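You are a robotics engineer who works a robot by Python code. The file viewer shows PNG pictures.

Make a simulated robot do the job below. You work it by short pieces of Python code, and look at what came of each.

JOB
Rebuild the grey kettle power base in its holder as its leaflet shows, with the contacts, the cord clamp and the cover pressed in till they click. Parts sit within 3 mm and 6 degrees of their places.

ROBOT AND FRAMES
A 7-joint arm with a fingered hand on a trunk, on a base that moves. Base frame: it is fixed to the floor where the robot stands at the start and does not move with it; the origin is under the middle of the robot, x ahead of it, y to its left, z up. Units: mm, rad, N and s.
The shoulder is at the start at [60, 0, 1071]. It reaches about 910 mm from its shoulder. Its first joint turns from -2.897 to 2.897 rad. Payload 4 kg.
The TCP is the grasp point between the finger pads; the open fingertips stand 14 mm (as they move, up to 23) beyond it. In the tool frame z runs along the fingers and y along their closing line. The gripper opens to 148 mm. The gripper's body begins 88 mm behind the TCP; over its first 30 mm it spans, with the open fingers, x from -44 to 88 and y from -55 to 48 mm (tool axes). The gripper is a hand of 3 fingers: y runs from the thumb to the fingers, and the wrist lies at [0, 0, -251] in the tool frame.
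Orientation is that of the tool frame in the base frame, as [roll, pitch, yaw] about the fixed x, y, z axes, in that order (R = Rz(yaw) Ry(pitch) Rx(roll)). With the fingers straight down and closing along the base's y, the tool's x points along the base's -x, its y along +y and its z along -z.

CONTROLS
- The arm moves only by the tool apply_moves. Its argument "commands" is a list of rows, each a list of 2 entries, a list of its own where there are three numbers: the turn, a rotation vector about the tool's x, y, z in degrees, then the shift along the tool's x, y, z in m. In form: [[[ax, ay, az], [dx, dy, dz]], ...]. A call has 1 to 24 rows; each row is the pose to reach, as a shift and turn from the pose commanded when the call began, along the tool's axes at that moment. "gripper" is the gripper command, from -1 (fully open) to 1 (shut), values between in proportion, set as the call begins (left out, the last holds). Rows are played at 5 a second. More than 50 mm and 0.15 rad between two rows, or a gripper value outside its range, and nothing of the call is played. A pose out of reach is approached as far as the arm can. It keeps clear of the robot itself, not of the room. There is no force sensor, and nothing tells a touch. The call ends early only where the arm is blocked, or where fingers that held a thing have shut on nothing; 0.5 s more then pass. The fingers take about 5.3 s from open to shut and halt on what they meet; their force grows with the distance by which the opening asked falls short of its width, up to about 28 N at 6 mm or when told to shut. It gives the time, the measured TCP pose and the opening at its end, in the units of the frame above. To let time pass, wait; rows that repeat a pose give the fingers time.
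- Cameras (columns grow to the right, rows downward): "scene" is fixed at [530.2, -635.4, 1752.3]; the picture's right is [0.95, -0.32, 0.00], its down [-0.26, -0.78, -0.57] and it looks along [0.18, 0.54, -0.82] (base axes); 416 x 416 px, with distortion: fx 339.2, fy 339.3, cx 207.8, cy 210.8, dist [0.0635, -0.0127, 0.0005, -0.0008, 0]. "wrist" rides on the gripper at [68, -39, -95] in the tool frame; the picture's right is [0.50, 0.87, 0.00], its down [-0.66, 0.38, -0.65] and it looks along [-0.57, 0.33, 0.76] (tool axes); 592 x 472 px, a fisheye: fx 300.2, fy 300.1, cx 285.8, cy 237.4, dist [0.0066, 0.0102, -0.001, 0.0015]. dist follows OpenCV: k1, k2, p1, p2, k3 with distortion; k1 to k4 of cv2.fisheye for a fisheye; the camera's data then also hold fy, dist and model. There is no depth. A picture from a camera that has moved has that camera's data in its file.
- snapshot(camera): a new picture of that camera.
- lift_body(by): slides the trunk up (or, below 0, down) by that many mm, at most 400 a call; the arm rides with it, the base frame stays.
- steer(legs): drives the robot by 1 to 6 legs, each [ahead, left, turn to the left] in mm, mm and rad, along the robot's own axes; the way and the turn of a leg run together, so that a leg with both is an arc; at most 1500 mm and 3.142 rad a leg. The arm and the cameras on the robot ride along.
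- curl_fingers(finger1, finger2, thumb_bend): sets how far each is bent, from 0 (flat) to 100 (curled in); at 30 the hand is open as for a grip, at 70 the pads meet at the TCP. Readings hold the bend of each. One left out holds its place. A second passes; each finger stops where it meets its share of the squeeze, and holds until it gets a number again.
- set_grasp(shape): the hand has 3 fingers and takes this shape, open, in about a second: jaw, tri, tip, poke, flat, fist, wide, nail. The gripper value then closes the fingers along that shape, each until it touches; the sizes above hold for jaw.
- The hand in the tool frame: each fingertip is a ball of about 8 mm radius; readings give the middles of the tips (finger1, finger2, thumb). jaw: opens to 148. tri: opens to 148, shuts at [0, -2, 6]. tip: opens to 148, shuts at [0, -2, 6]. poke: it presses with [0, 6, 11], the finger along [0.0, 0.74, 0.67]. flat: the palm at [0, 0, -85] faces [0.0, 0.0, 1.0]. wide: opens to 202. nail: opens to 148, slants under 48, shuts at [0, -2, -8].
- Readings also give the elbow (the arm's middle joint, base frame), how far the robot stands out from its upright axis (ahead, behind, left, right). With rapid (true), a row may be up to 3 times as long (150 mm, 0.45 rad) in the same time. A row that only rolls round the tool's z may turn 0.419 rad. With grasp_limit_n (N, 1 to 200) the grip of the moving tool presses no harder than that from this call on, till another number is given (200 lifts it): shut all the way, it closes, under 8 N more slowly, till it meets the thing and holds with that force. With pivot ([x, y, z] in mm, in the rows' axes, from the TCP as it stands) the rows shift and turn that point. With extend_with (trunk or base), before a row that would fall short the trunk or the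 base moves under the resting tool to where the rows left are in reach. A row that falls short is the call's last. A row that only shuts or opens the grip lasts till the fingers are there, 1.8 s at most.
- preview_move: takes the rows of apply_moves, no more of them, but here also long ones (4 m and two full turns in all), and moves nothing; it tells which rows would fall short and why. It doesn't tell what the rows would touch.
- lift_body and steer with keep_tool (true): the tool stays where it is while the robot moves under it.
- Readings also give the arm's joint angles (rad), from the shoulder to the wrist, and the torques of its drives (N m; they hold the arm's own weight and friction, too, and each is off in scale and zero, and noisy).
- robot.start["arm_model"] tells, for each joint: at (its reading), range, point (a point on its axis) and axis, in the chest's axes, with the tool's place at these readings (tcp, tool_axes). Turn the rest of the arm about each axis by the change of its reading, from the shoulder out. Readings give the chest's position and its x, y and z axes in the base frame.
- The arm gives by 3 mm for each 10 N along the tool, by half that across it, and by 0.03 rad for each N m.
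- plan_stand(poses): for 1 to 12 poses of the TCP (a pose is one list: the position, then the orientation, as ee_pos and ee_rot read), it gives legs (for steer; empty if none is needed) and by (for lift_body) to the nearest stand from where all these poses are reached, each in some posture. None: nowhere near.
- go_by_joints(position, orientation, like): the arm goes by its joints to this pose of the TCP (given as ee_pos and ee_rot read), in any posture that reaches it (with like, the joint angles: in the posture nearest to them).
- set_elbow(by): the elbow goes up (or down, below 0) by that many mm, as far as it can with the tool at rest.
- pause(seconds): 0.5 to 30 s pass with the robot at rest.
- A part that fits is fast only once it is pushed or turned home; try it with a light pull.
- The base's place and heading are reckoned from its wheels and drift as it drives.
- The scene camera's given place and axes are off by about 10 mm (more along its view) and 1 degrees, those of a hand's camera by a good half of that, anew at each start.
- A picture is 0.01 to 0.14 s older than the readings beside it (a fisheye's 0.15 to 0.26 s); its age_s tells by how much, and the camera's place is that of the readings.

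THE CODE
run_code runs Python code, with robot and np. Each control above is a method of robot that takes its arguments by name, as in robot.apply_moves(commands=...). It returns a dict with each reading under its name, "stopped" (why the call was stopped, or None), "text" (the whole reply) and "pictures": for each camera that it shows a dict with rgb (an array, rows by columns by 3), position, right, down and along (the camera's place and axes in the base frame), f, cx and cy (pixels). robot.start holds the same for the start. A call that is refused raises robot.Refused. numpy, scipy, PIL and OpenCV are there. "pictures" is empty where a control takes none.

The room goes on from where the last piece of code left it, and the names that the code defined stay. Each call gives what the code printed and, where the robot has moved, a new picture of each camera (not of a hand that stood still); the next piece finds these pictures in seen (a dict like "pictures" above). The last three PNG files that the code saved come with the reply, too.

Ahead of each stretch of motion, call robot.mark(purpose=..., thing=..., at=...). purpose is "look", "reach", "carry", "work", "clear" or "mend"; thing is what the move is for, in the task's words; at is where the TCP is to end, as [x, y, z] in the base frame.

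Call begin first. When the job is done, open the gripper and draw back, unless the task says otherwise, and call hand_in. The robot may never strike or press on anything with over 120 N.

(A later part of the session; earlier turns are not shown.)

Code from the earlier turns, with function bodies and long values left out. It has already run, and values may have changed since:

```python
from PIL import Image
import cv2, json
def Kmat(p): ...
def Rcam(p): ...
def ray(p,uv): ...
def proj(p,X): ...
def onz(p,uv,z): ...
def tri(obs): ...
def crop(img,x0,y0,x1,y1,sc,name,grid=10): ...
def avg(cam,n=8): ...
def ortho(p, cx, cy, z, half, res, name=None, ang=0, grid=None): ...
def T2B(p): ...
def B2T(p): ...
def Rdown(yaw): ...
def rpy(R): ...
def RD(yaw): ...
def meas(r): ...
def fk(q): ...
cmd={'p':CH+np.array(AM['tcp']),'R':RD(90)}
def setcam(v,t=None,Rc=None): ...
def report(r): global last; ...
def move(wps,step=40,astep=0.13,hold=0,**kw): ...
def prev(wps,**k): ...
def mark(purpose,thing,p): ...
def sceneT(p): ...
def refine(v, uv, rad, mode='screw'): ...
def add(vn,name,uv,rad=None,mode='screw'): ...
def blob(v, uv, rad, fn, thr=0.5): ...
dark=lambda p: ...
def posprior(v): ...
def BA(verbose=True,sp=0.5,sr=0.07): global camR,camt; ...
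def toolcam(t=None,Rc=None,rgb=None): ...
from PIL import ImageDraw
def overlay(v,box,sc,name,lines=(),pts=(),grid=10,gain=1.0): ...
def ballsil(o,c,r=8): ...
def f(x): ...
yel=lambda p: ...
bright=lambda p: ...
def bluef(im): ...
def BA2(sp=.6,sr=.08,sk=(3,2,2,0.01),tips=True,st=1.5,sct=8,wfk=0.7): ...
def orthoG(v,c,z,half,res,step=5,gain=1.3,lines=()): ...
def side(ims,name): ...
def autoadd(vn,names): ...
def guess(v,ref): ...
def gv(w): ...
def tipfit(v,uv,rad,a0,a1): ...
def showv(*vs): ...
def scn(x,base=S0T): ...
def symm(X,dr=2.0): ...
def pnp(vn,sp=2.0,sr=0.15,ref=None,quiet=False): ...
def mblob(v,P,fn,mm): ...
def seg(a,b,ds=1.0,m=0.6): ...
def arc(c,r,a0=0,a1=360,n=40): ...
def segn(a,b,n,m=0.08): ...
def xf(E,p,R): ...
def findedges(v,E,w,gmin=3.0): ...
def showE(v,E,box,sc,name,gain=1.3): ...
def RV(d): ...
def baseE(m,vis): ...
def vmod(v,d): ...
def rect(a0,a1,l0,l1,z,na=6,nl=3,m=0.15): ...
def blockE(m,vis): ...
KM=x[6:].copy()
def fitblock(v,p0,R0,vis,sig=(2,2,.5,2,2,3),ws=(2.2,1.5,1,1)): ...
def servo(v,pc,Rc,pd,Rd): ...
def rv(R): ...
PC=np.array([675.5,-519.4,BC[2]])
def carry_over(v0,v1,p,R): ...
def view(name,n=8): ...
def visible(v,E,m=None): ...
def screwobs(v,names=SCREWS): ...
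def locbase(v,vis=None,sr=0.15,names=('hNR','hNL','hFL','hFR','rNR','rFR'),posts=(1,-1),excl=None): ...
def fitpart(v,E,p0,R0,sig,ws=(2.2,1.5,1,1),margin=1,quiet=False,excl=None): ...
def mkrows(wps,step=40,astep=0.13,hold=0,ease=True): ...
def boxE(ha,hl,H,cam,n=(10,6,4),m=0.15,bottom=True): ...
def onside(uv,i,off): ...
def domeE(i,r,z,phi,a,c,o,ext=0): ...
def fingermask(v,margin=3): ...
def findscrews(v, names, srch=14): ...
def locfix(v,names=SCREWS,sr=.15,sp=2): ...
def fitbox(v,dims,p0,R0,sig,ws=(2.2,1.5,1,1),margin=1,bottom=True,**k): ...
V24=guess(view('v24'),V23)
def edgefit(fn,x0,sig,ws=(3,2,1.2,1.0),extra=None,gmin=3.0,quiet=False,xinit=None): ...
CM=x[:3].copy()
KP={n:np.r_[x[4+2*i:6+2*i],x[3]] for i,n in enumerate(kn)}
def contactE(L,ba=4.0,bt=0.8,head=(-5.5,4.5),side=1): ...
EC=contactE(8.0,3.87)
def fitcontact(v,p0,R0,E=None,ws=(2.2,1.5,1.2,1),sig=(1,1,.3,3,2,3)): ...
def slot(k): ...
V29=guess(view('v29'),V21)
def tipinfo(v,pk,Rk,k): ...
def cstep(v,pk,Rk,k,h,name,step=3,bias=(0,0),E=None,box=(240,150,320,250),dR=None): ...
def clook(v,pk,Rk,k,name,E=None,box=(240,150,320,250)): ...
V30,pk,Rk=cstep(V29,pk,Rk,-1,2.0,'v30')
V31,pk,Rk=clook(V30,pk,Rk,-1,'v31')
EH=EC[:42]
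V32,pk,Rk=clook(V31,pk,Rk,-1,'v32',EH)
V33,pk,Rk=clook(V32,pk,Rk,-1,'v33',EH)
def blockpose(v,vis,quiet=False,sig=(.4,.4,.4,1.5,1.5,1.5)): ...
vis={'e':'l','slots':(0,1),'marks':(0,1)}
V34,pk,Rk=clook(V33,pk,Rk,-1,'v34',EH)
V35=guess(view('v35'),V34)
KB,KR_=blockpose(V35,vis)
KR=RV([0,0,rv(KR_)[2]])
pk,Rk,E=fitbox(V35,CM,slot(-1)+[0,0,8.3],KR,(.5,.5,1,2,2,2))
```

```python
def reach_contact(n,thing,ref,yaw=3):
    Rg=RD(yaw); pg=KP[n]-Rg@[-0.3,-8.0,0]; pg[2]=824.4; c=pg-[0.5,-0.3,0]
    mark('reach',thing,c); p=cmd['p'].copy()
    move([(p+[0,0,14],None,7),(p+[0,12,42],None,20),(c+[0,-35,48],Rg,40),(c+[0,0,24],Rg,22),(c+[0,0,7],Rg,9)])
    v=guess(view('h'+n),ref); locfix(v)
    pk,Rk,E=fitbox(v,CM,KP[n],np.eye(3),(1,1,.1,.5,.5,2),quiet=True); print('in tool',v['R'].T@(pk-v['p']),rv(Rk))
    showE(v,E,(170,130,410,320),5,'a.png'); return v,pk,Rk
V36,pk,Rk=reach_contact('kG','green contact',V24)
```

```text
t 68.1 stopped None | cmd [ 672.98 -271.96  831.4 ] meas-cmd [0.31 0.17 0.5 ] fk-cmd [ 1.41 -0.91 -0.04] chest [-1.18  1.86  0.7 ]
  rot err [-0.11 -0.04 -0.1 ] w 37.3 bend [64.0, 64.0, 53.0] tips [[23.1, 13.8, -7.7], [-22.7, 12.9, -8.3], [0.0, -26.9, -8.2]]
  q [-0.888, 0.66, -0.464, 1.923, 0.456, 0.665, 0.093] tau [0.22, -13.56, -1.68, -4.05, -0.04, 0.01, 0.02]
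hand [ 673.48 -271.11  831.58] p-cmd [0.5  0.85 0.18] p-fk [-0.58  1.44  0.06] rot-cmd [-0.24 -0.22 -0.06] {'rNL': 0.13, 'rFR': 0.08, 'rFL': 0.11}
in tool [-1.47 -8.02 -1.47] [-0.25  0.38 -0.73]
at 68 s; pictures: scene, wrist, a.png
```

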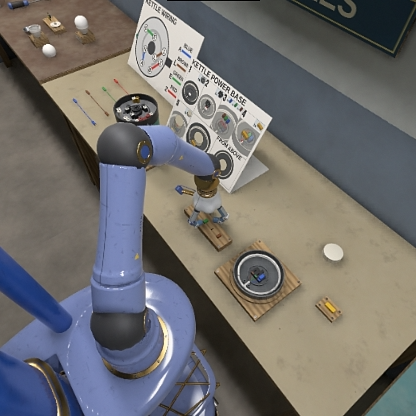

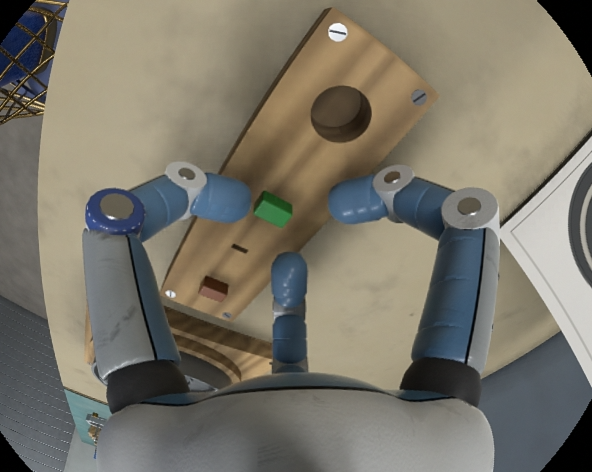

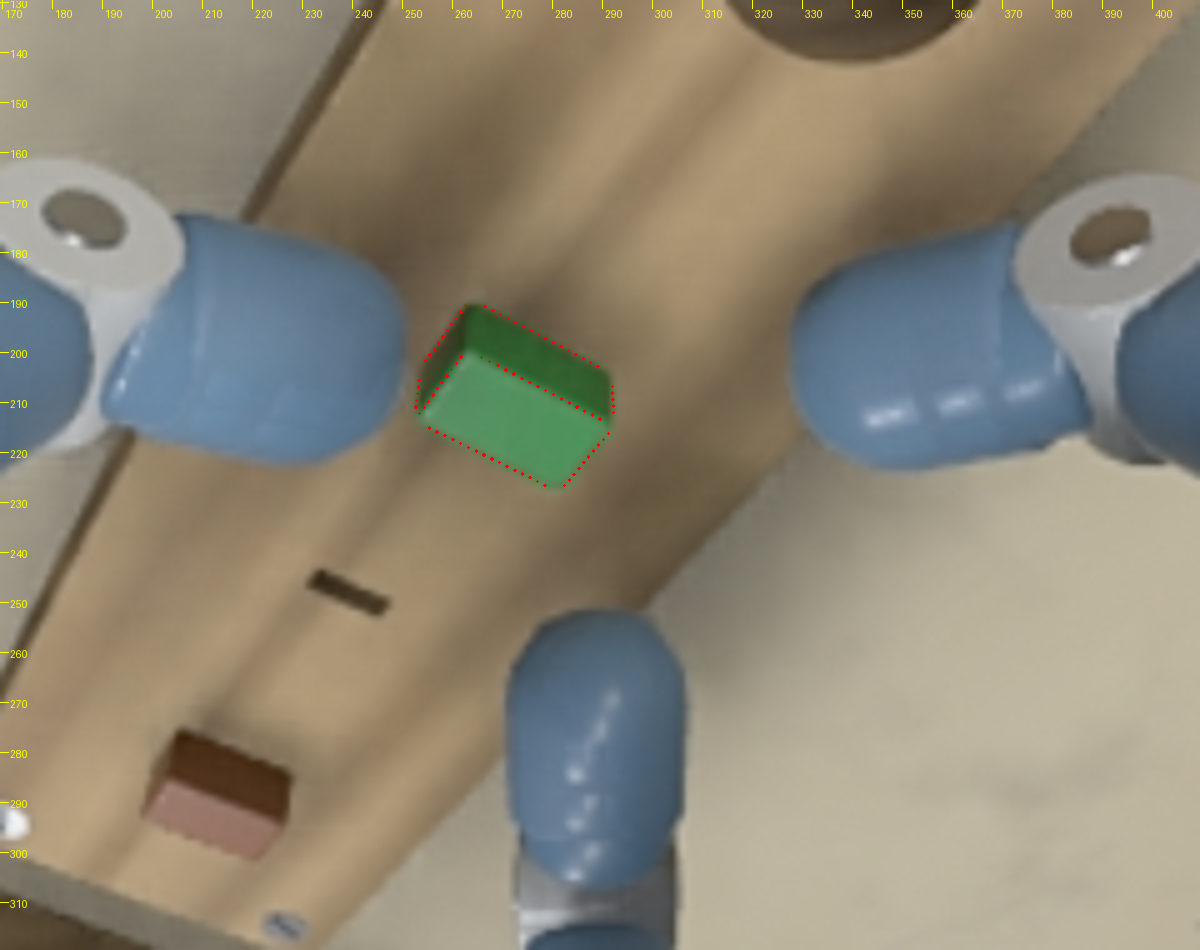

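```python
def pick_contact(v,pk,name,want=(0.0,-7.8,-8.7)):
    pg=pk-v['R']@np.array(want); c=v['cmd'][0]+pg-v['p']
    move([(c+[0,0,4],None,4),(c,None,2.5)])
    move([(c,None)],hold=1,gripper=1,grasp_limit_n=6)
    w=guess(view(name),v); locfix(w)
    pk,Rk,E=fitbox(w,CM,pk,np.eye(3),(1,1,.1,3,2,3),quiet=True); print('in tool',w['R'].T@(pk-w['p']),rv(Rk))
    showE(w,E,(210,170,360,290),8,'a.png'); return w,pk,Rk
V37,pk,Rk=pick_contact(V36,pk,'v37')
```

```text
t 69.2 stopped None | cmd [ 672.87 -273.47  824.17] meas-cmd [-0.01  1.61  1.13] fk-cmd [ 0.88 -0.99  1.53] chest [-1.27  1.89  0.7 ]
  rot err [-0.11 -0.04 -0.1 ] w 37.3 bend [64.0, 64.0, 53.0] tips [[23.1, 13.8, -7.7], [-22.7, 12.9, -8.3], [0.0, -26.9, -8.2]]
  q [-0.878, 0.668, -0.454, 1.93, 0.464, 0.648, 0.082] tau [-0.16, -13.14, -1.95, -3.64, -0.04, -0.01, 0.02]
t 71.2 stopped None | cmd [ 672.87 -273.47  824.17] meas-cmd [0.21 1.65 0.83] fk-cmd [ 0.5  -0.51  0.52] chest [-1.21  1.77  0.7 ]
  rot err [-0.11 -0.04 -0.1 ] w 13.4 bend [73.0, 74.0, 56.0] tips [[9.0, 5.0, -7.5], [-6.7, 5.7, -8.1], [0.3, -20.7, -8.8]]
  q [-0.878, 0.67, -0.452, 1.93, 0.464, 0.646, 0.082] tau [-0.06, -13.23, -1.97, -4.0, 0.02, 0.06, 0.02]
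hand [ 673.28 -273.28  823.93] p-cmd [ 0.42  0.19 -0.24] p-fk [ 0.01  0.06 -0.86] rot-cmd [-0.19 -0.22 -0.04] {'rNL': 0.1, 'rFR': 0.04, 'rFL': 0.14}
in tool [ 1.36 -7.84 -9.1 ] [-1.69 -0.53  1.59]
at 71 s; pictures: scene, wrist, a.png
```

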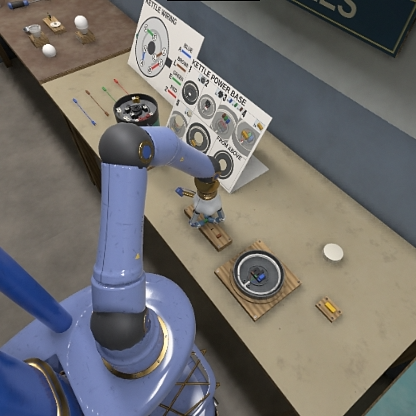

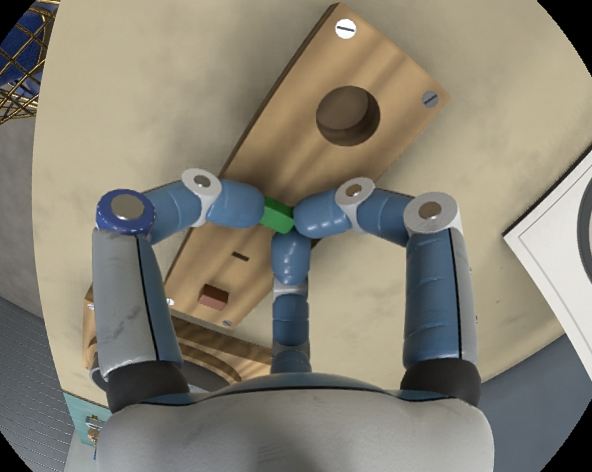

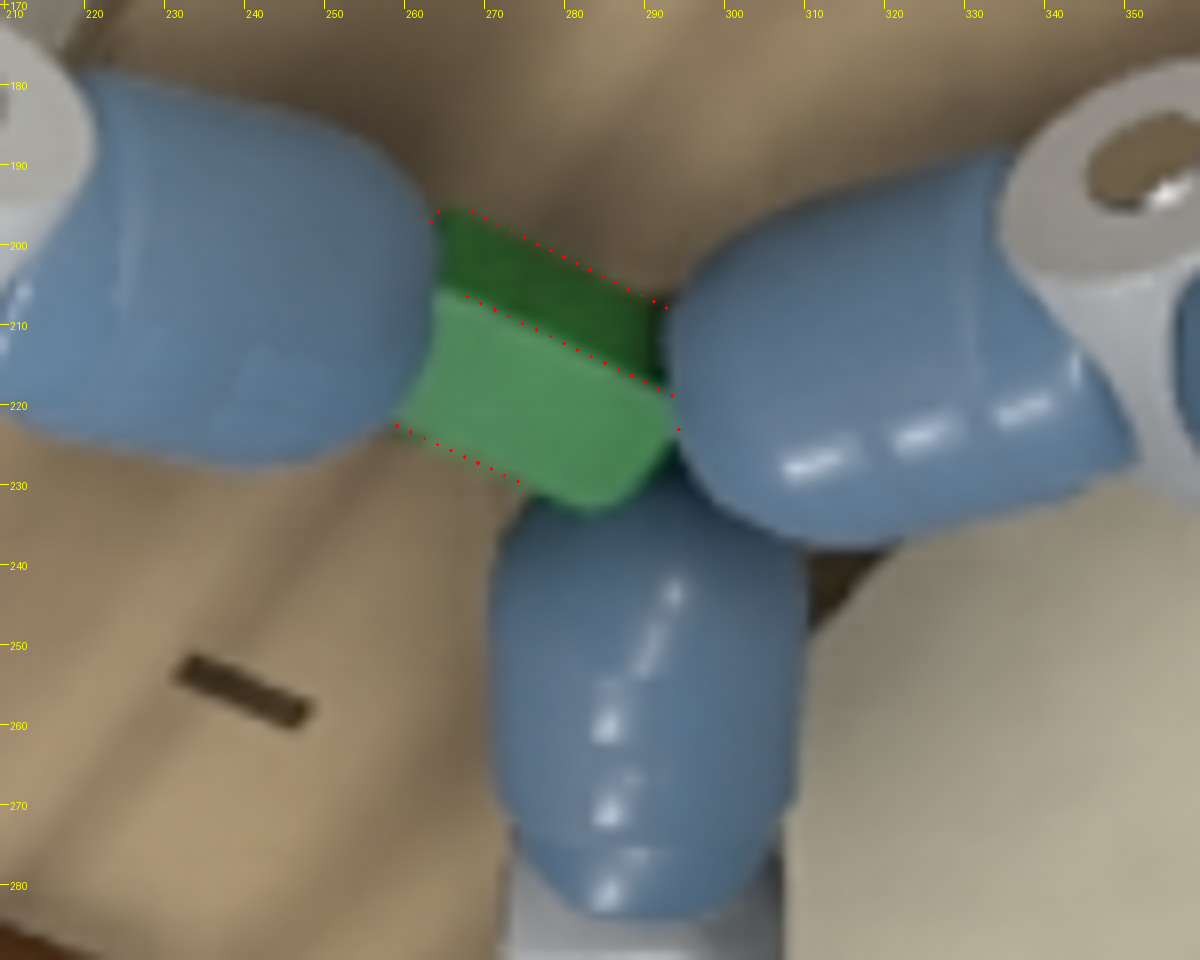

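```python
def lift_contact(v,pk,Rk,k,thing,name):
    mark('carry',thing,slot(k)+[8,0,0]); c=cmd['p'].copy()
    move([(c+[0,0,9],None,3),(c+[0,0,26],None,8)])
    w=guess(view(name),v); locfix(w)
    p0,R0=carry_over(v,w,pk,Rk)
    pk,Rk,E=fitcontact(w,p0,R0,EC[:36],ws=(3.5,2.5,1.5,1),sig=(.3,1,.1,4,1,5)); print('in tool',w['R'].T@(pk-w['p']),rv(Rk))
    pk,Rk,E=fitcontact(w,pk,Rk,sig=(1,1,.1,3,2,3),ws=(1.5,1.2,1)); print('in tool',w['R'].T@(pk-w['p']),rv(Rk))
    box=(250,180,305,245); side([showE(w,E,box,12,'a.png'),crop(w['rgb'],*box,12,'a.png')],'a.png'); return w,pk,Rk
V38,pk,Rk=lift_contact(V37,pk,Rk,0,'green contact','v38')
```

```text
t 73.1 stopped None | cmd [ 672.87 -273.47  850.17] meas-cmd [-1.59 -0.29  0.63] fk-cmd [-0.36 -1.09  0.39] chest [-1.27  1.89  0.7 ]
  rot err [-0.11 -0.04 -0.1 ] w 13.3 bend [73.0, 74.0, 56.0] tips [[9.0, 5.0, -7.5], [-6.7, 5.7, -8.1], [0.3, -20.7, -8.8]]
  q [-0.902, 0.614, -0.483, 1.929, 0.426, 0.702, 0.112] tau [-0.2, -12.49, -1.86, -3.86, 0.0, 0.01, 0.05]
hand [ 673.44 -273.98  850.35] p-cmd [ 0.57 -0.51  0.17] p-fk [ 1.3   0.34 -0.29] rot-cmd [-0.18 -0.2  -0.06] {'rNR': 0.09, 'rNL': 0.07, 'rFR': 0.14, 'rFL': 0.09}
in tool [ 1.43 -7.83 -9.12] [ 0.59 -0.44  0.22]
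in tool [ 1.37 -7.9  -9.13] [-1.62 -1.01  2.08]
at 73 s; pictures: scene, wrist, a.png
```

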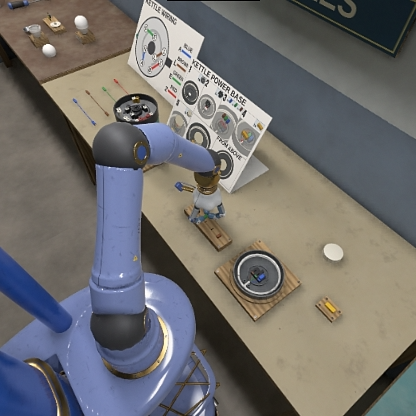

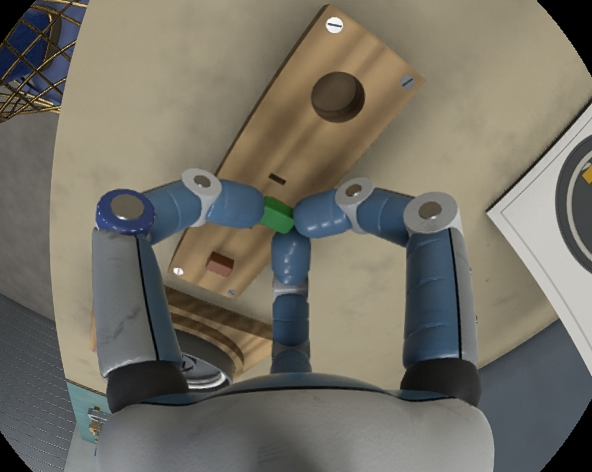

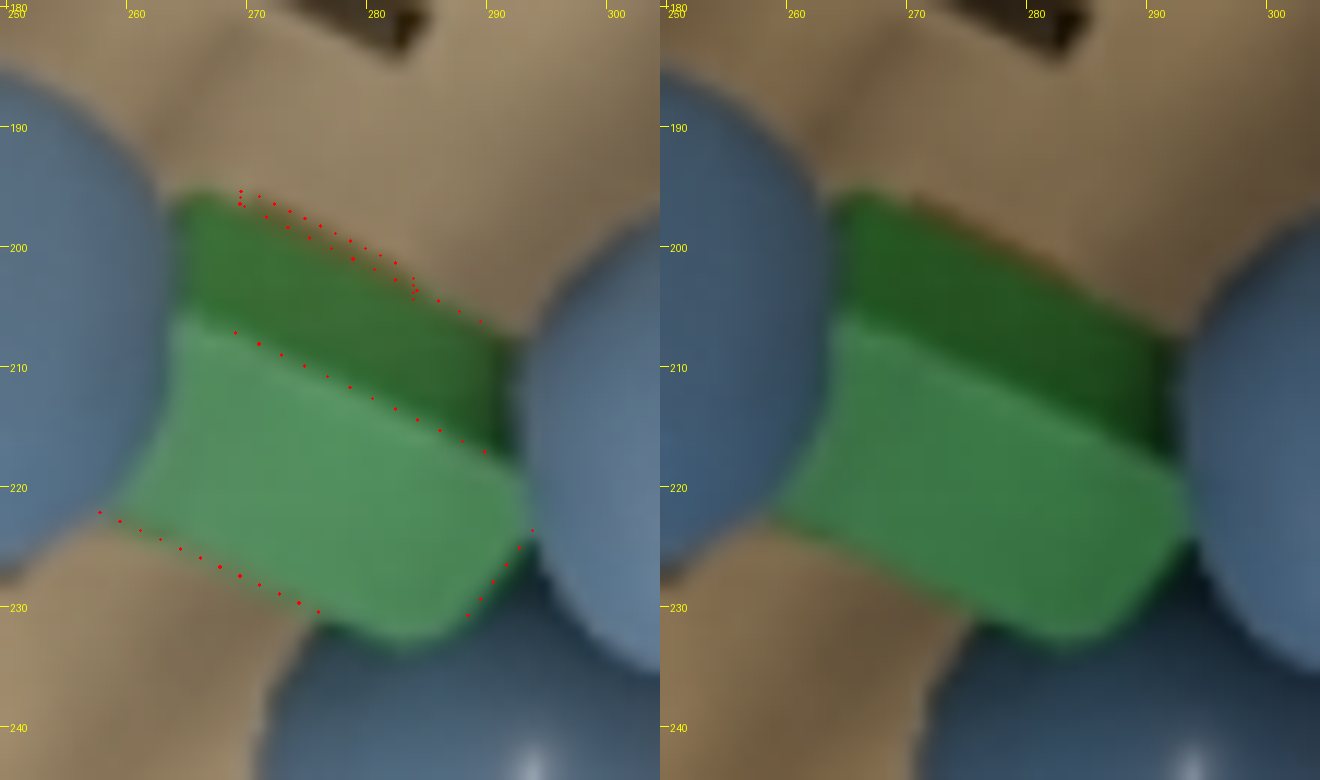

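```python
def carry_contact(v,pk,Rk,k,name,ref):
    p,R=servo(v,pk,Rk,slot(k)+[0,0,16.3+5.5],KR); p=p+(v['p']-v['cmd'][0])-[0.1,-2.3,-0.4]; c=cmd['p'].copy()
    move([(c+[0,-18,18],None,25),(np.r_[c[:2]+[3,-70],878],None,40),([p[0],p[1]+25,878],R,40),(p+[0,0,10],R,20),(p,R,10)])
    w=guess(view(name),ref); locbase(w)
    pk,Rk,E=fitcontact(w,*carry_over(v,w,pk,Rk),EH,sig=(.5,1,.05,3,.5,3)); tipinfo(w,pk,Rk,k)
    box=(240,150,320,250); a=showE(w,np.vstack([E,xf(blockE(KM,{'e':'l'}),KB,KR)]),box,9,'a.png',1.7); b=crop(255*(w['rgb']/255)**(1/1.7),*box,9,'a.png'); side([a,b],'a.png')
    return w,pk,Rk
V39,pk,Rk=carry_contact(V38,pk,Rk,0,'v39',V30); blockpose(V39,vis);
```

```text
t 76.0 stopped None | cmd [ 683.44 -518.34  846.99] meas-cmd [-0.02 -0.9   1.61] fk-cmd [ 0.59 -1.82  1.22] chest [-1.11  1.73  0.3 ]
  rot err [-0.11  0.11 -0.16] w 13.3 bend [73.0, 74.0, 56.0] tips [[9.0, 5.0, -7.5], [-6.7, 5.7, -8.1], [0.3, -20.7, -8.8]]
  q [-0.349, 0.55, -0.531, 2.079, 0.49, 0.66, -0.529] tau [0.21, -11.87, -1.63, -3.52, -0.12, 0.05, -0.01]
hand [ 684.14 -520.27  847.55] p-cmd [ 0.7  -1.93  0.56] p-fk [ 0.29 -0.39 -0.77] rot-cmd [-0.22 -0.11 -0.25] {'hFL': 0.95}
in tool [ 1.35 -7.91 -9.12] rot vs block [ 0.91  0.04 -0.21] top-slot [ 0.61  0.38 22.77] tip-slot [0.6  0.64 6.47]
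  block-pocket [ 0.31 -0.14  8.27] rot [ 1.08  0.98 -0.54]
at 76 s; pictures: scene, wrist, a.png
```

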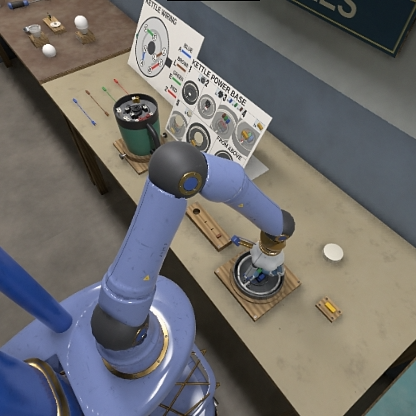

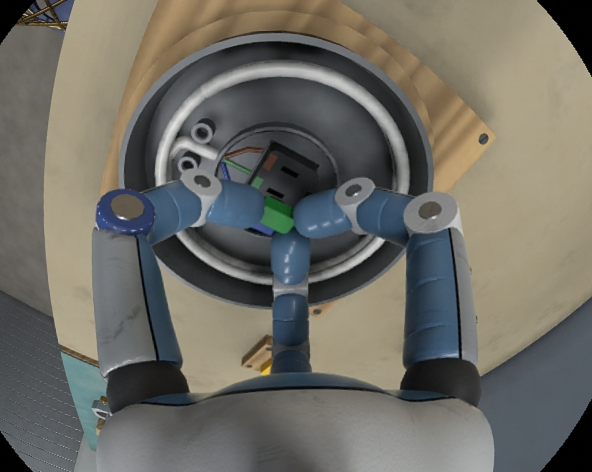

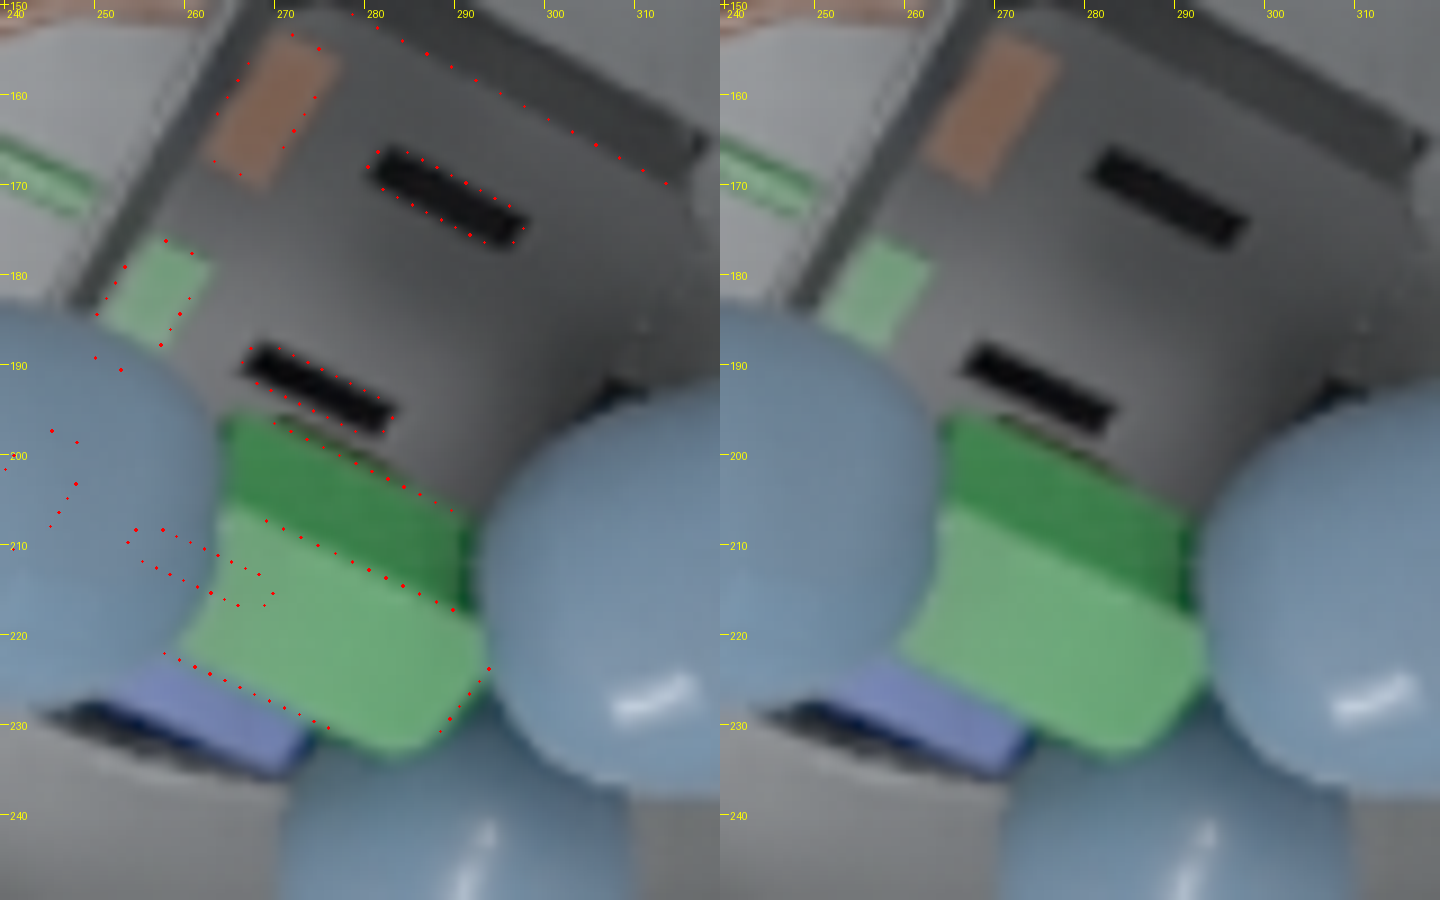

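```python
fitcontact.__defaults__=(None,(2.0,1.5,1.2,1),(1,1,.05,3,1,3))
pk,Rk,E=fitcontact(V39,pk,Rk,EC[:52],ws=(1,1)); tipinfo(V39,pk,Rk,0)
tip=pk+Rk@[0,0,-16.3]; d=slot(0)+[0,0,1.3]-tip; print(d)
move([(cmd['p']+d*[1,1,.5],None,3),(cmd['p']+d,None,3)])
V40,pk,Rk=clook(V39,pk,Rk,0,'v40',EH)
```

```text
in tool [ 1.35 -7.92 -9.12] rot vs block [ 1.2  -0.18 -0.1 ] top-slot [ 0.6   0.38 22.76] tip-slot [0.65 0.72 6.47]
[-0.65 -0.72 -5.17]
t 76.9 stopped None | cmd [ 682.78 -519.05  841.82] meas-cmd [-0.7   1.21  0.88] fk-cmd [0.78 0.05 1.59] chest [-1.3  1.8  0.3]
  rot err [-0.11  0.11 -0.16] w 13.4 bend [73.0, 73.0, 56.0] tips [[9.0, 5.9, -7.9], [-8.9, 5.8, -8.2], [0.3, -20.7, -8.8]]
  q [-0.342, 0.559, -0.52, 2.082, 0.499, 0.648, -0.538] tau [0.09, -11.53, -1.79, -3.72, 0.01, -0.09, -0.01]
hand [ 683.21 -520.63  841.94] p-cmd [ 0.43 -1.58  0.11] p-fk [ 0.09 -1.98 -1.27] rot-cmd [-0.21 -0.09 -0.19] {'hFL': 0.96}
in tool [ 1.34 -7.82 -9.12] rot vs block [ 2.93 -0.23 -0.03] top-slot [-0.22 -0.01 17.15] tip-slot [-0.16  0.83  0.87]
at 77 s; pictures: scene, wrist, a.png
```

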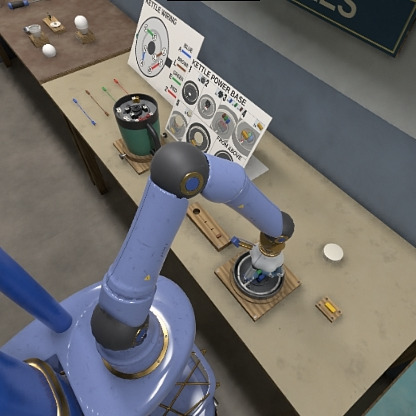

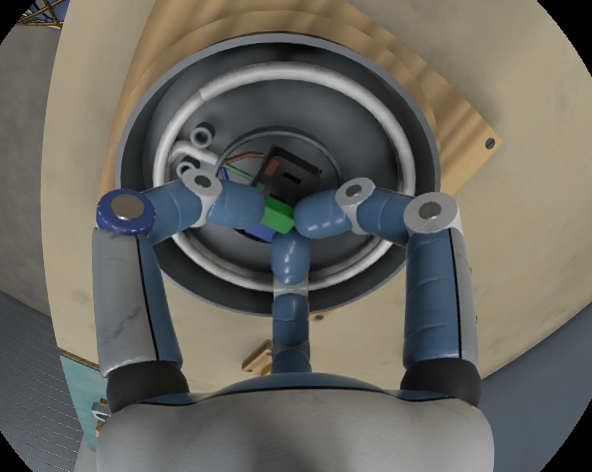

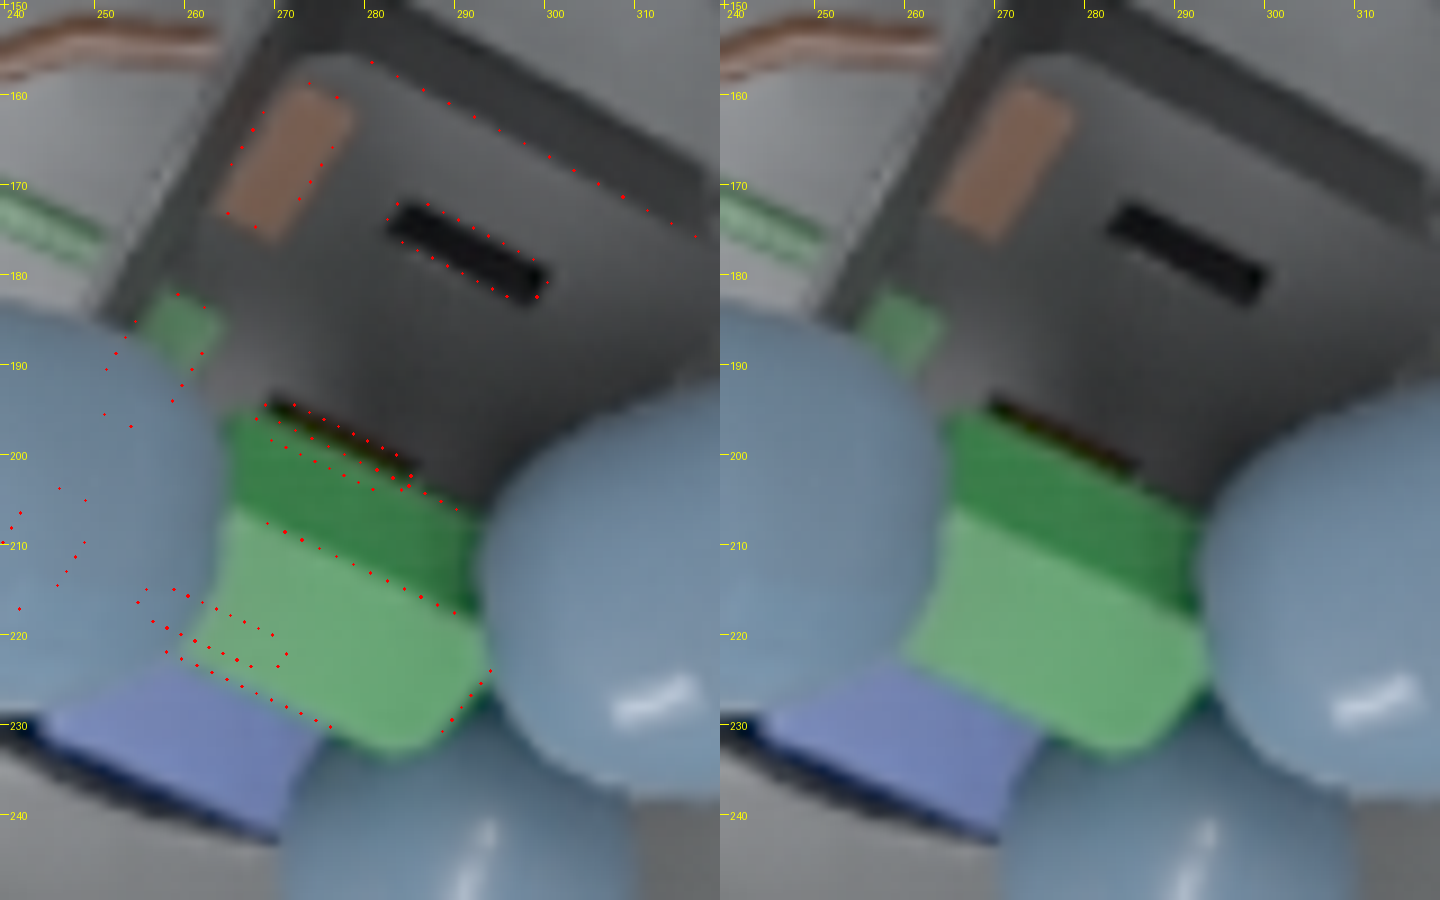

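```python
c=cmd['p']+[0.1,-0.55,0]
move([(c+[0,0,-0.3],None,2),(c+[0,0,-3.2],None,1.2)])
V41,pk,Rk=clook(V40,pk,Rk,0,'v41',EH); blockpose(V41,{'e':'l','slots':(1,),'marks':(1,)});
```

```text
t 78.2 stopped None | cmd [ 682.88 -519.6   838.62] meas-cmd [ 0.32 -0.61  2.98] fk-cmd [ 0.87 -1.34  2.8 ] chest [-1.53  1.76  0.4 ]
  rot err [-0.17  0.05 -0.1 ] w 14.6 bend [74.0, 74.0, 56.0] tips [[9.0, 5.7, -8.9], [-7.6, 4.4, -9.5], [0.4, -20.9, -9.0]]
  q [-0.337, 0.564, -0.518, 2.082, 0.501, 0.642, -0.541] tau [-0.11, -9.68, -1.23, -2.58, -0.03, 0.05, 0.02]
hand [ 683.57 -522.02  840.25] p-cmd [ 0.68 -2.42  1.63] p-fk [-0.02 -1.3  -1.23] rot-cmd [-0.3  -0.11 -0.17] {'hFL': 0.82}
in tool [ 1.1  -7.5  -9.14] rot vs block [ 1.86 -0.33  0.7 ] top-slot [ 0.45 -1.62 15.47] tip-slot [ 0.54 -1.09 -0.82]
  block-pocket [ 0.36 -0.44  8.36] rot [ 0.81  0.99 -0.32]
at 78 s; pictures: scene, wrist, a.png
```

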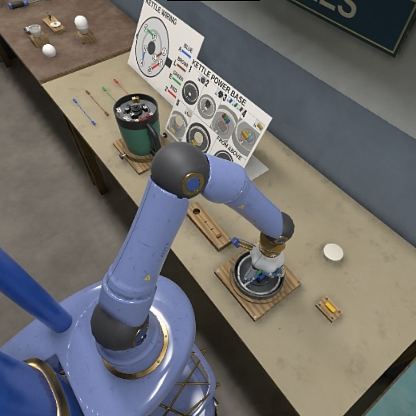

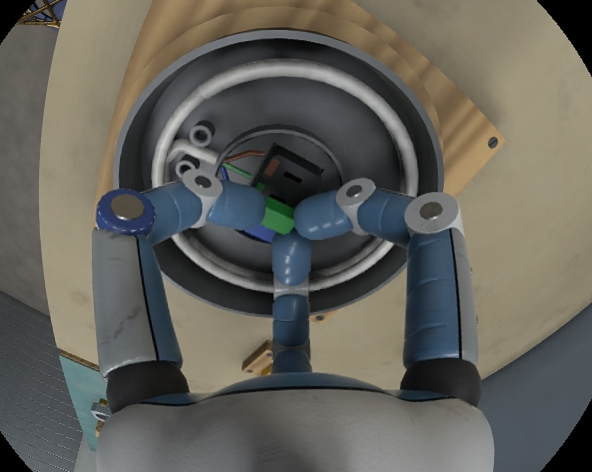

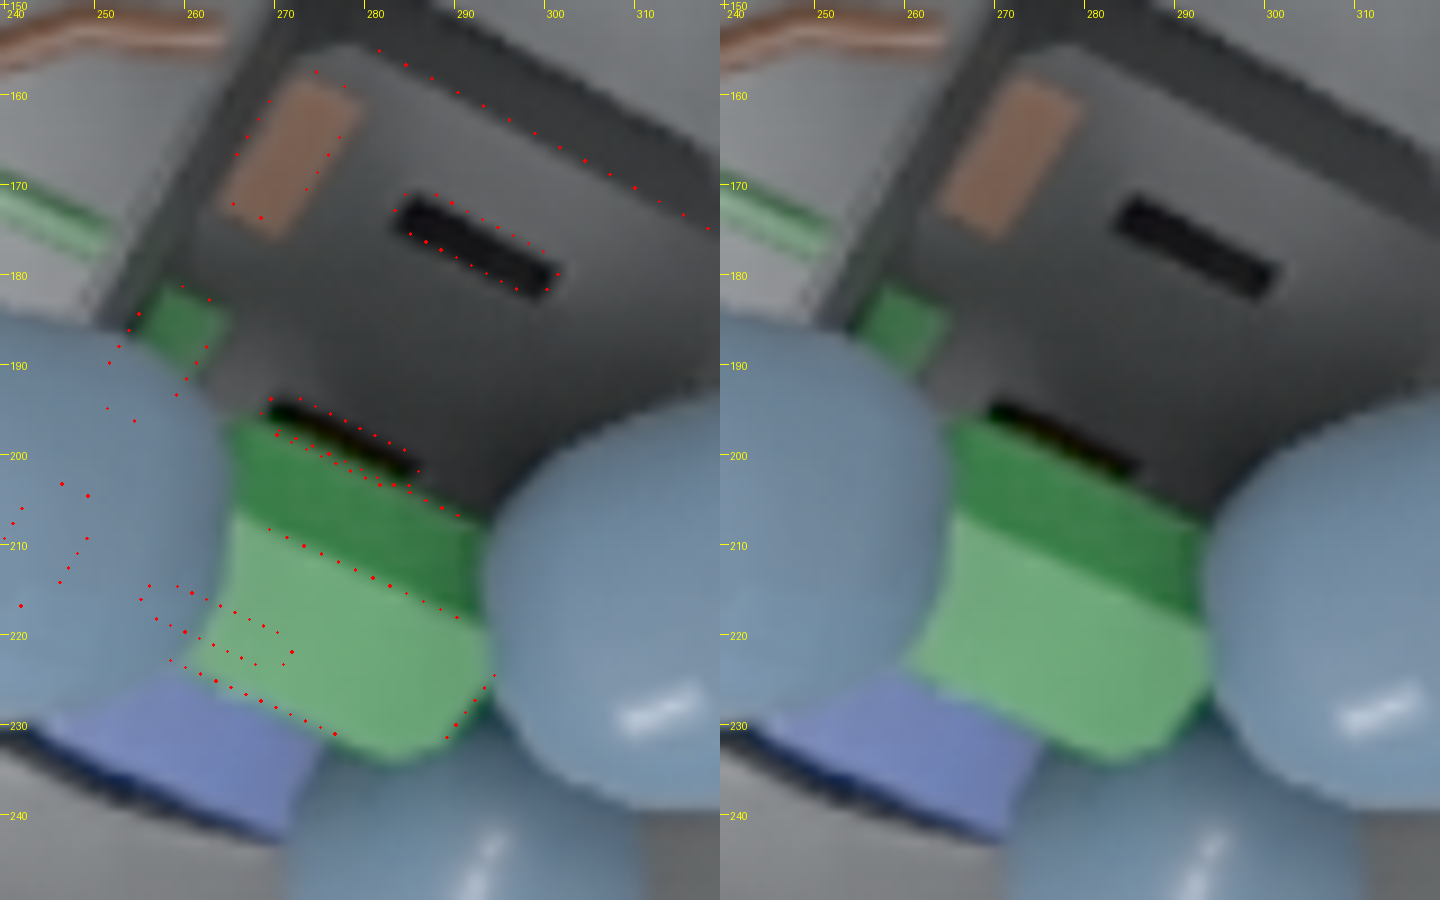

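```python
c=cmd['p'].copy()
move([(c+[0,0.1,1.6],None,2),(c+[-0.25,0.75,1.9],None,2)])
V42,pk,Rk=clook(V41,pk,Rk,0,'v42',EH); blockpose(V42,{'e':'l','slots':(1,),'marks':(1,)});
```

```text
t 79.1 stopped None | cmd [ 682.63 -518.85  840.52] meas-cmd [-0.03 -1.27  2.28] fk-cmd [-0.23 -1.11  1.37] chest [-1.34  1.7   0.3 ]
  rot err [-0.17  0.05 -0.1 ] w 14.5 bend [74.0, 74.0, 56.0] tips [[9.0, 5.7, -8.9], [-7.3, 5.9, -8.6], [0.4, -20.0, -8.7]]
  q [-0.339, 0.56, -0.518, 2.087, 0.501, 0.641, -0.539] tau [0.01, -9.95, -0.73, -2.81, -0.03, 0.5, -0.03]
hand [ 682.88 -521.5   840.56] p-cmd [ 0.24 -2.65  0.04] p-fk [ 0.41 -1.48 -1.61] rot-cmd [-0.29 -0.15 -0.2 ] {'hFL': 0.89}
in tool [ 0.9  -7.23 -9.15] rot vs block [ 2.09 -0.53  0.24] top-slot [ 0.03 -1.29 15.78] tip-slot [ 0.18 -0.7  -0.51]
  block-pocket [ 0.23 -0.33  8.28] rot [ 0.27  0.69 -0.28]
at 79 s; pictures: scene, wrist, a.png
```

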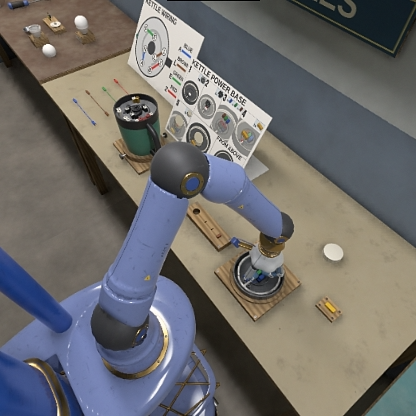

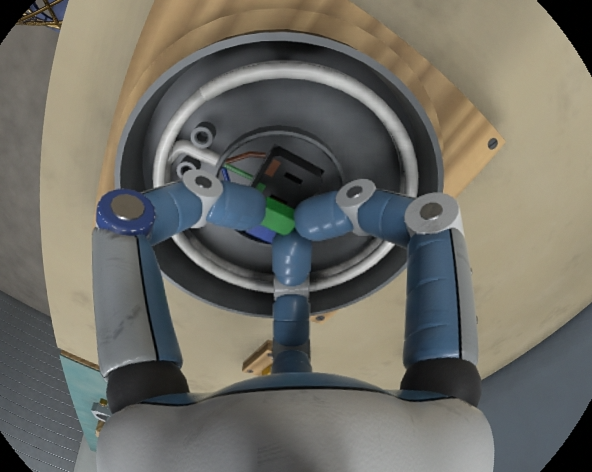

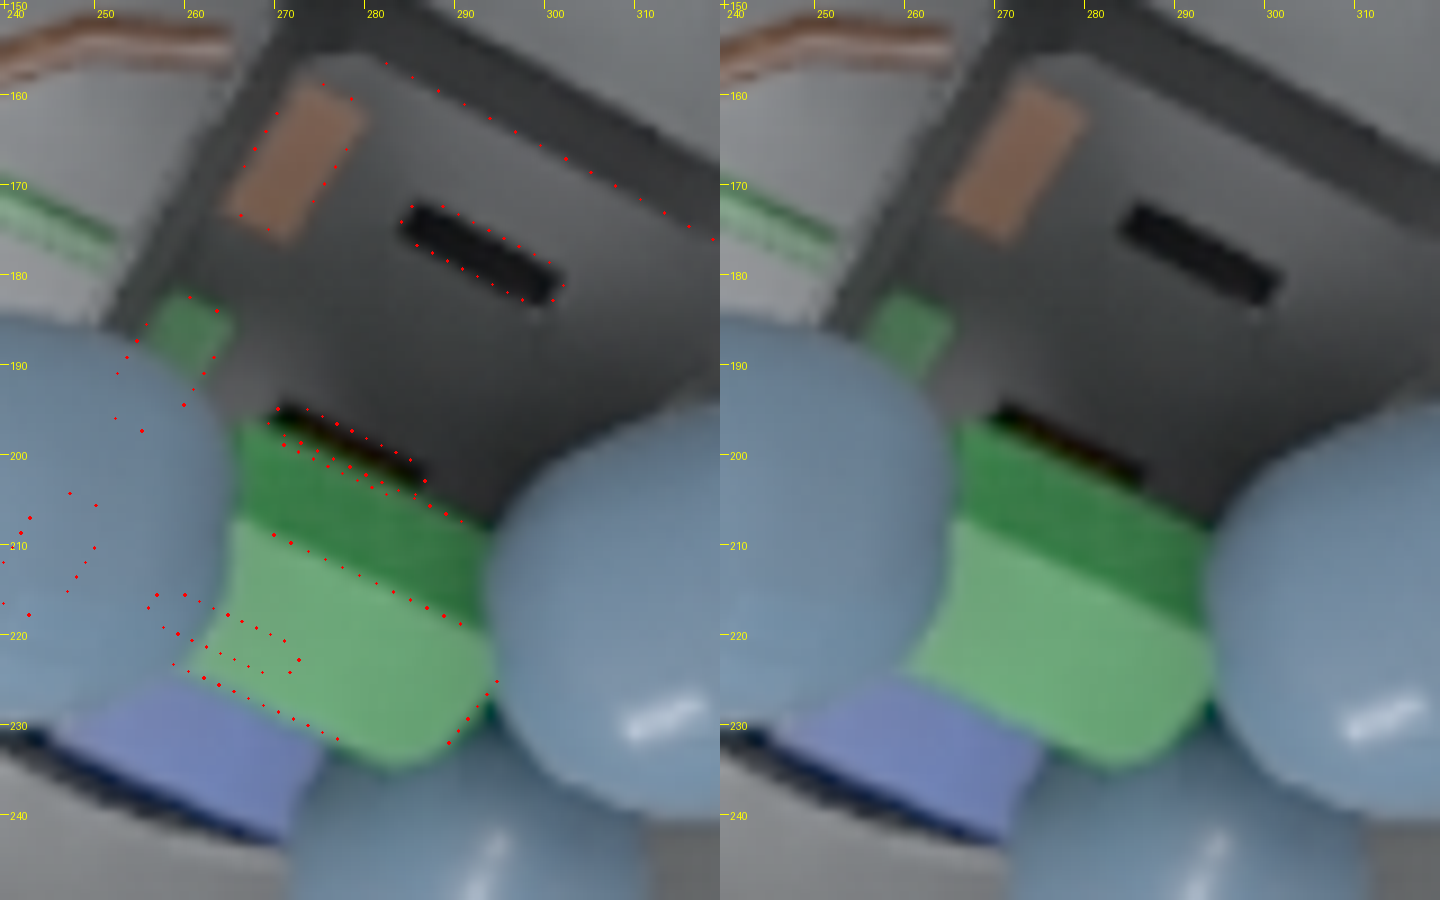

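```python
c=cmd['p'].copy()
move([(c+[0,0.2,1.4],None,2),(c+[0,0.45,1.7],None,2)])
V43,pk,Rk=clook(V42,pk,Rk,0,'v43',EH); blockpose(V43,{'e':'l','slots':(1,),'marks':(1,)});
def enh(v,box,sc=16,g=2.2): return crop(255*np.clip(v['rgb']/110,0,1)**(1/g),*box,sc,'t.png',5)
side([enh(v,(260,184,290,212),12) for v in (V39,V40,V42,V43)],'t.png')
```

```text
t 80.1 stopped None | cmd [ 682.63 -518.4   842.22] meas-cmd [0.11 1.29 1.88] fk-cmd [0.7  0.23 2.23] chest [-1.21  1.77  0.3 ]
  rot err [ 0.01  0.11 -0.1 ] w 14.2 bend [74.0, 73.0, 56.0] tips [[9.0, 5.7, -8.9], [-9.4, 6.1, -7.7], [-0.4, -21.6, -8.7]]
  q [-0.344, 0.555, -0.52, 2.084, 0.497, 0.648, -0.532] tau [-0.13, -11.37, -1.66, -3.85, -0.03, 0.08, -0.01]
hand [ 682.87 -520.17  842.21] p-cmd [ 0.24 -1.77 -0.01] p-fk [-0.28 -2.31 -2.14] rot-cmd [-0.17 -0.09 -0.23] {'hFL': 0.92}
in tool [ 0.88 -7.4  -9.16] rot vs block [ 3.55 -0.41  0.41] top-slot [-0.14 -0.01 17.44] tip-slot [-0.03  1.    1.18]
  block-pocket [-0.04  0.23  8.02] rot [-0.77  0.15 -0.14]
at 80 s; pictures: scene, wrist, a.png, t.png
```

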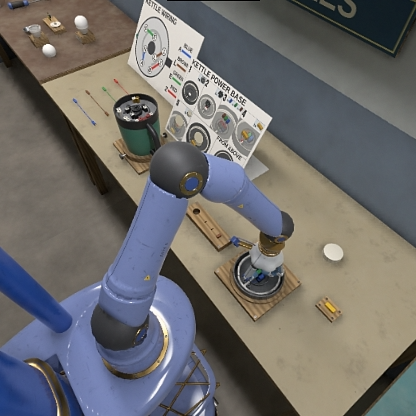

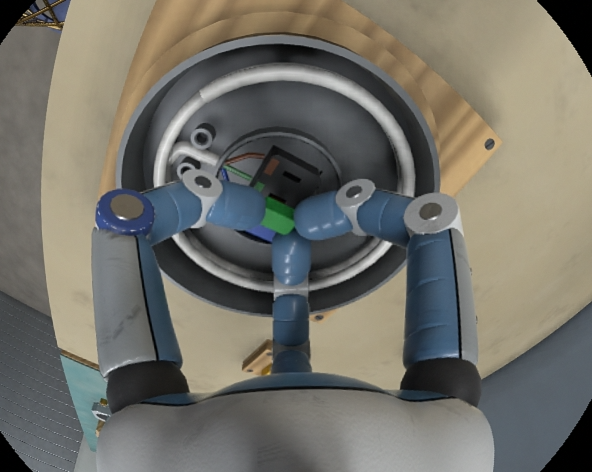

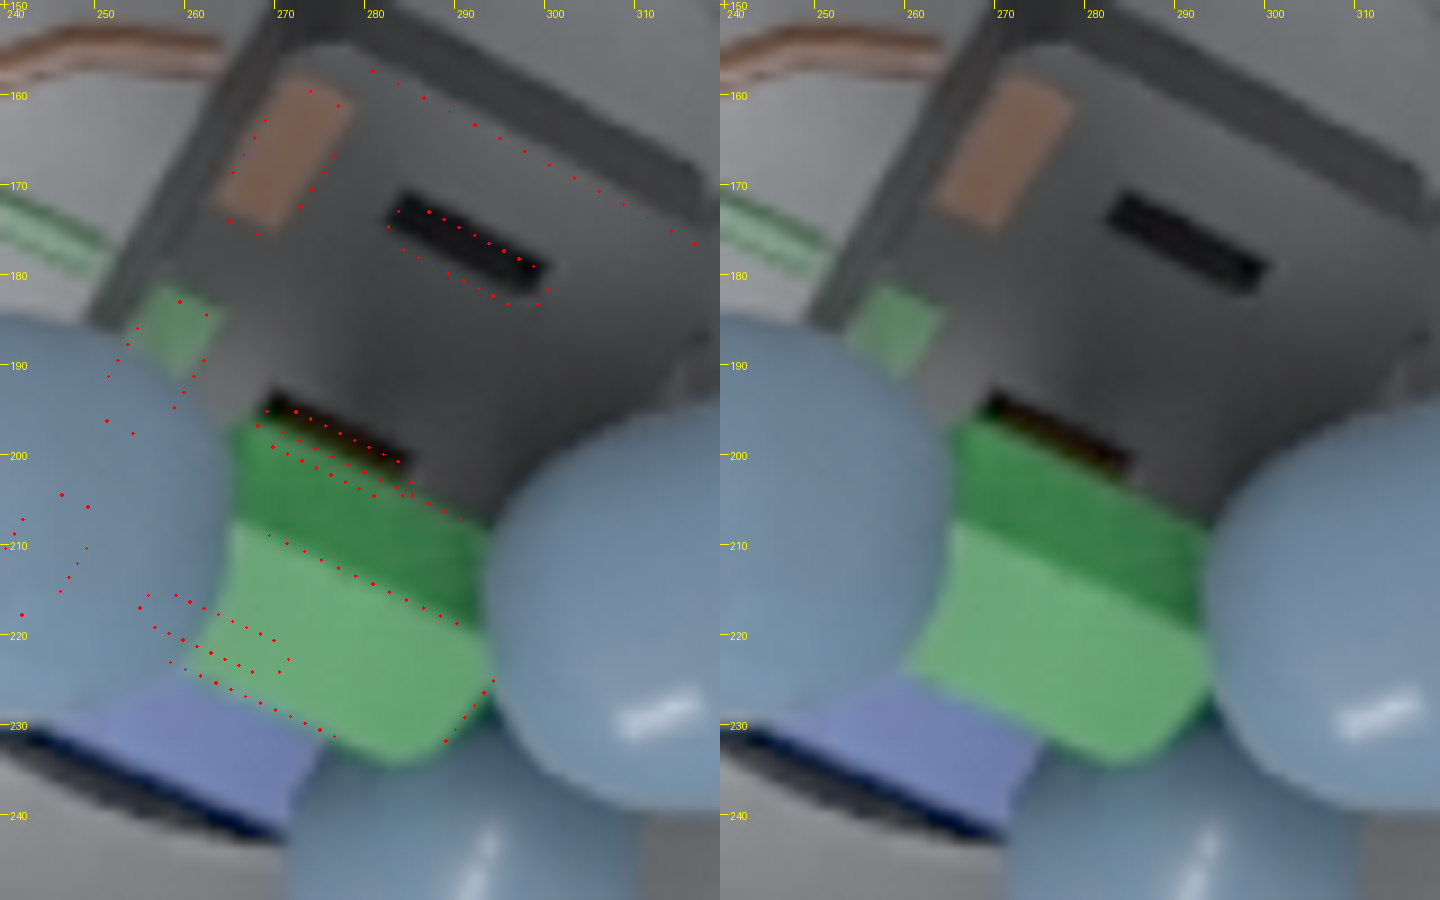

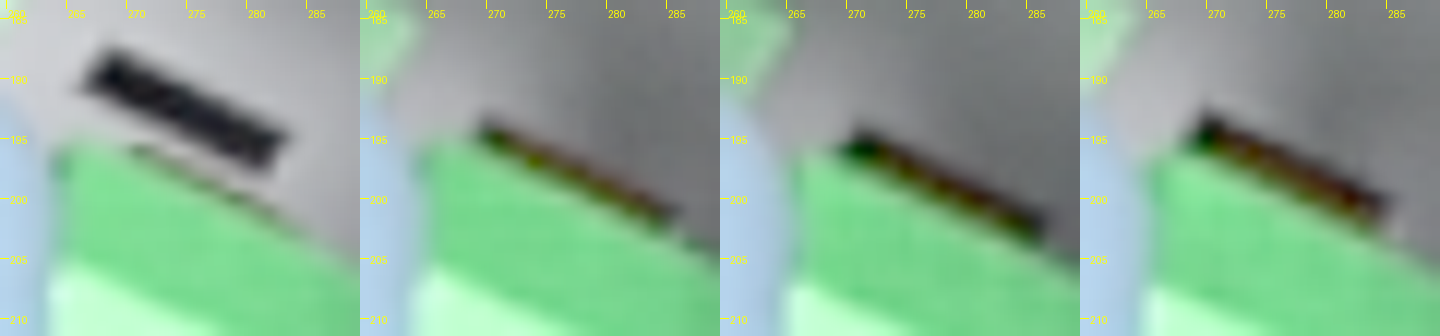

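```python
import matplotlib; matplotlib.use('Agg'); import matplotlib.pyplot as plt
fig,ax=plt.subplots(2,4,figsize=(16,8))
for a_,(nm,v,k) in zip(ax.ravel(),[('29',V29,-1),('30',V30,-1),('31',V31,-1),('39',V39,0),('40',V40,0),('41',V41,0),('42',V42,0),('43',V43,0)]):
    ls=np.arange(-9,4,.05); pr=0
    for aa in np.linspace(-1,3,9):
        uv=proj(v,slot(k)+np.c_[np.full(len(ls),aa),ls,0*ls]).astype(np.float32); pr=pr+cv2.remap(v['rgb'].astype(np.float32),uv[None,:,0],uv[None,:,1],cv2.INTER_CUBIC)[0]/9
    for c_,col in enumerate('rgb'): a_.plot(ls,pr[:,c_],col)
    a_.plot(ls,pr@[.3,.59,.11],'k'); a_.set_title(nm+' z %.2f'%v['p'][2]); a_.set_xticks(range(-9,4)); a_.grid(); a_.set_ylim(0,90)
plt.tight_layout(); plt.savefig('a.png',dpi=90); plt.close()
side([crop(255*(v['rgb']/255)**.7,235,205,315,265,6,'t.png') for v in (V40,V41,V42)],'t.png')
```

```text
Traceback (most recent call last):
  File "code75", line 2, in <module>
    import matplotlib; matplotlib.use('Agg'); import matplotlib.pyplot as plt
    ^^^^^^^^^^^^^^^^^
ModuleNotFoundError: No module named 'matplotlib'
at 80 s; pictures: none, as the robot has not moved
```

```python
def prof(v,k,nm):
    I=Image.new('RGB',(390,380),'white'); d=ImageDraw.Draw(I); ls=np.arange(-9,4,.05); pr=0
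    for aa in np.linspace(-1,3,9):
        uv=proj(v,slot(k)+np.c_[np.full(len(ls),aa),ls,0*ls]).astype(np.float32); pr=pr+cv2.remap(v['rgb'].astype(np.float32),uv[None,:,0],uv[None,:,1],cv2.INTER_CUBIC)[0]/9
    for t in range(-9,4): d.line([(t+9)*30,0,(t+9)*30,360],fill=(220,220,220)); d.text(((t+9)*30-3,362),str(t),fill='black')
    for y,col in [(pr[:,0],'red'),(pr[:,1],'green'),(pr[:,2],'blue'),(pr@[.3,.59,.11],'black')]: d.line(list(zip((ls+9)*30,360-4*y)),fill=col)
    d.text((150,2),nm+' z %.2f'%v['p'][2],fill='black'); return I
ims=[prof(v,k,nm) for nm,v,k in [('29',V29,-1),('30',V30,-1),('31',V31,-1),('39',V39,0),('40',V40,0),('41',V41,0),('42',V42,0),('43',V43,0)]]
I=Image.new('RGB',(1560,760)); [I.paste(m,(390*(i%4),380*(i//4))) for i,m in enumerate(ims)]; I.save('a.png')
side([crop(255*(v['rgb']/255)**.7,235,205,315,265,6,'t.png') for v in (V40,V41,V42)],'t.png')
```

```text
at 80 s; pictures: a.png, t.png
```

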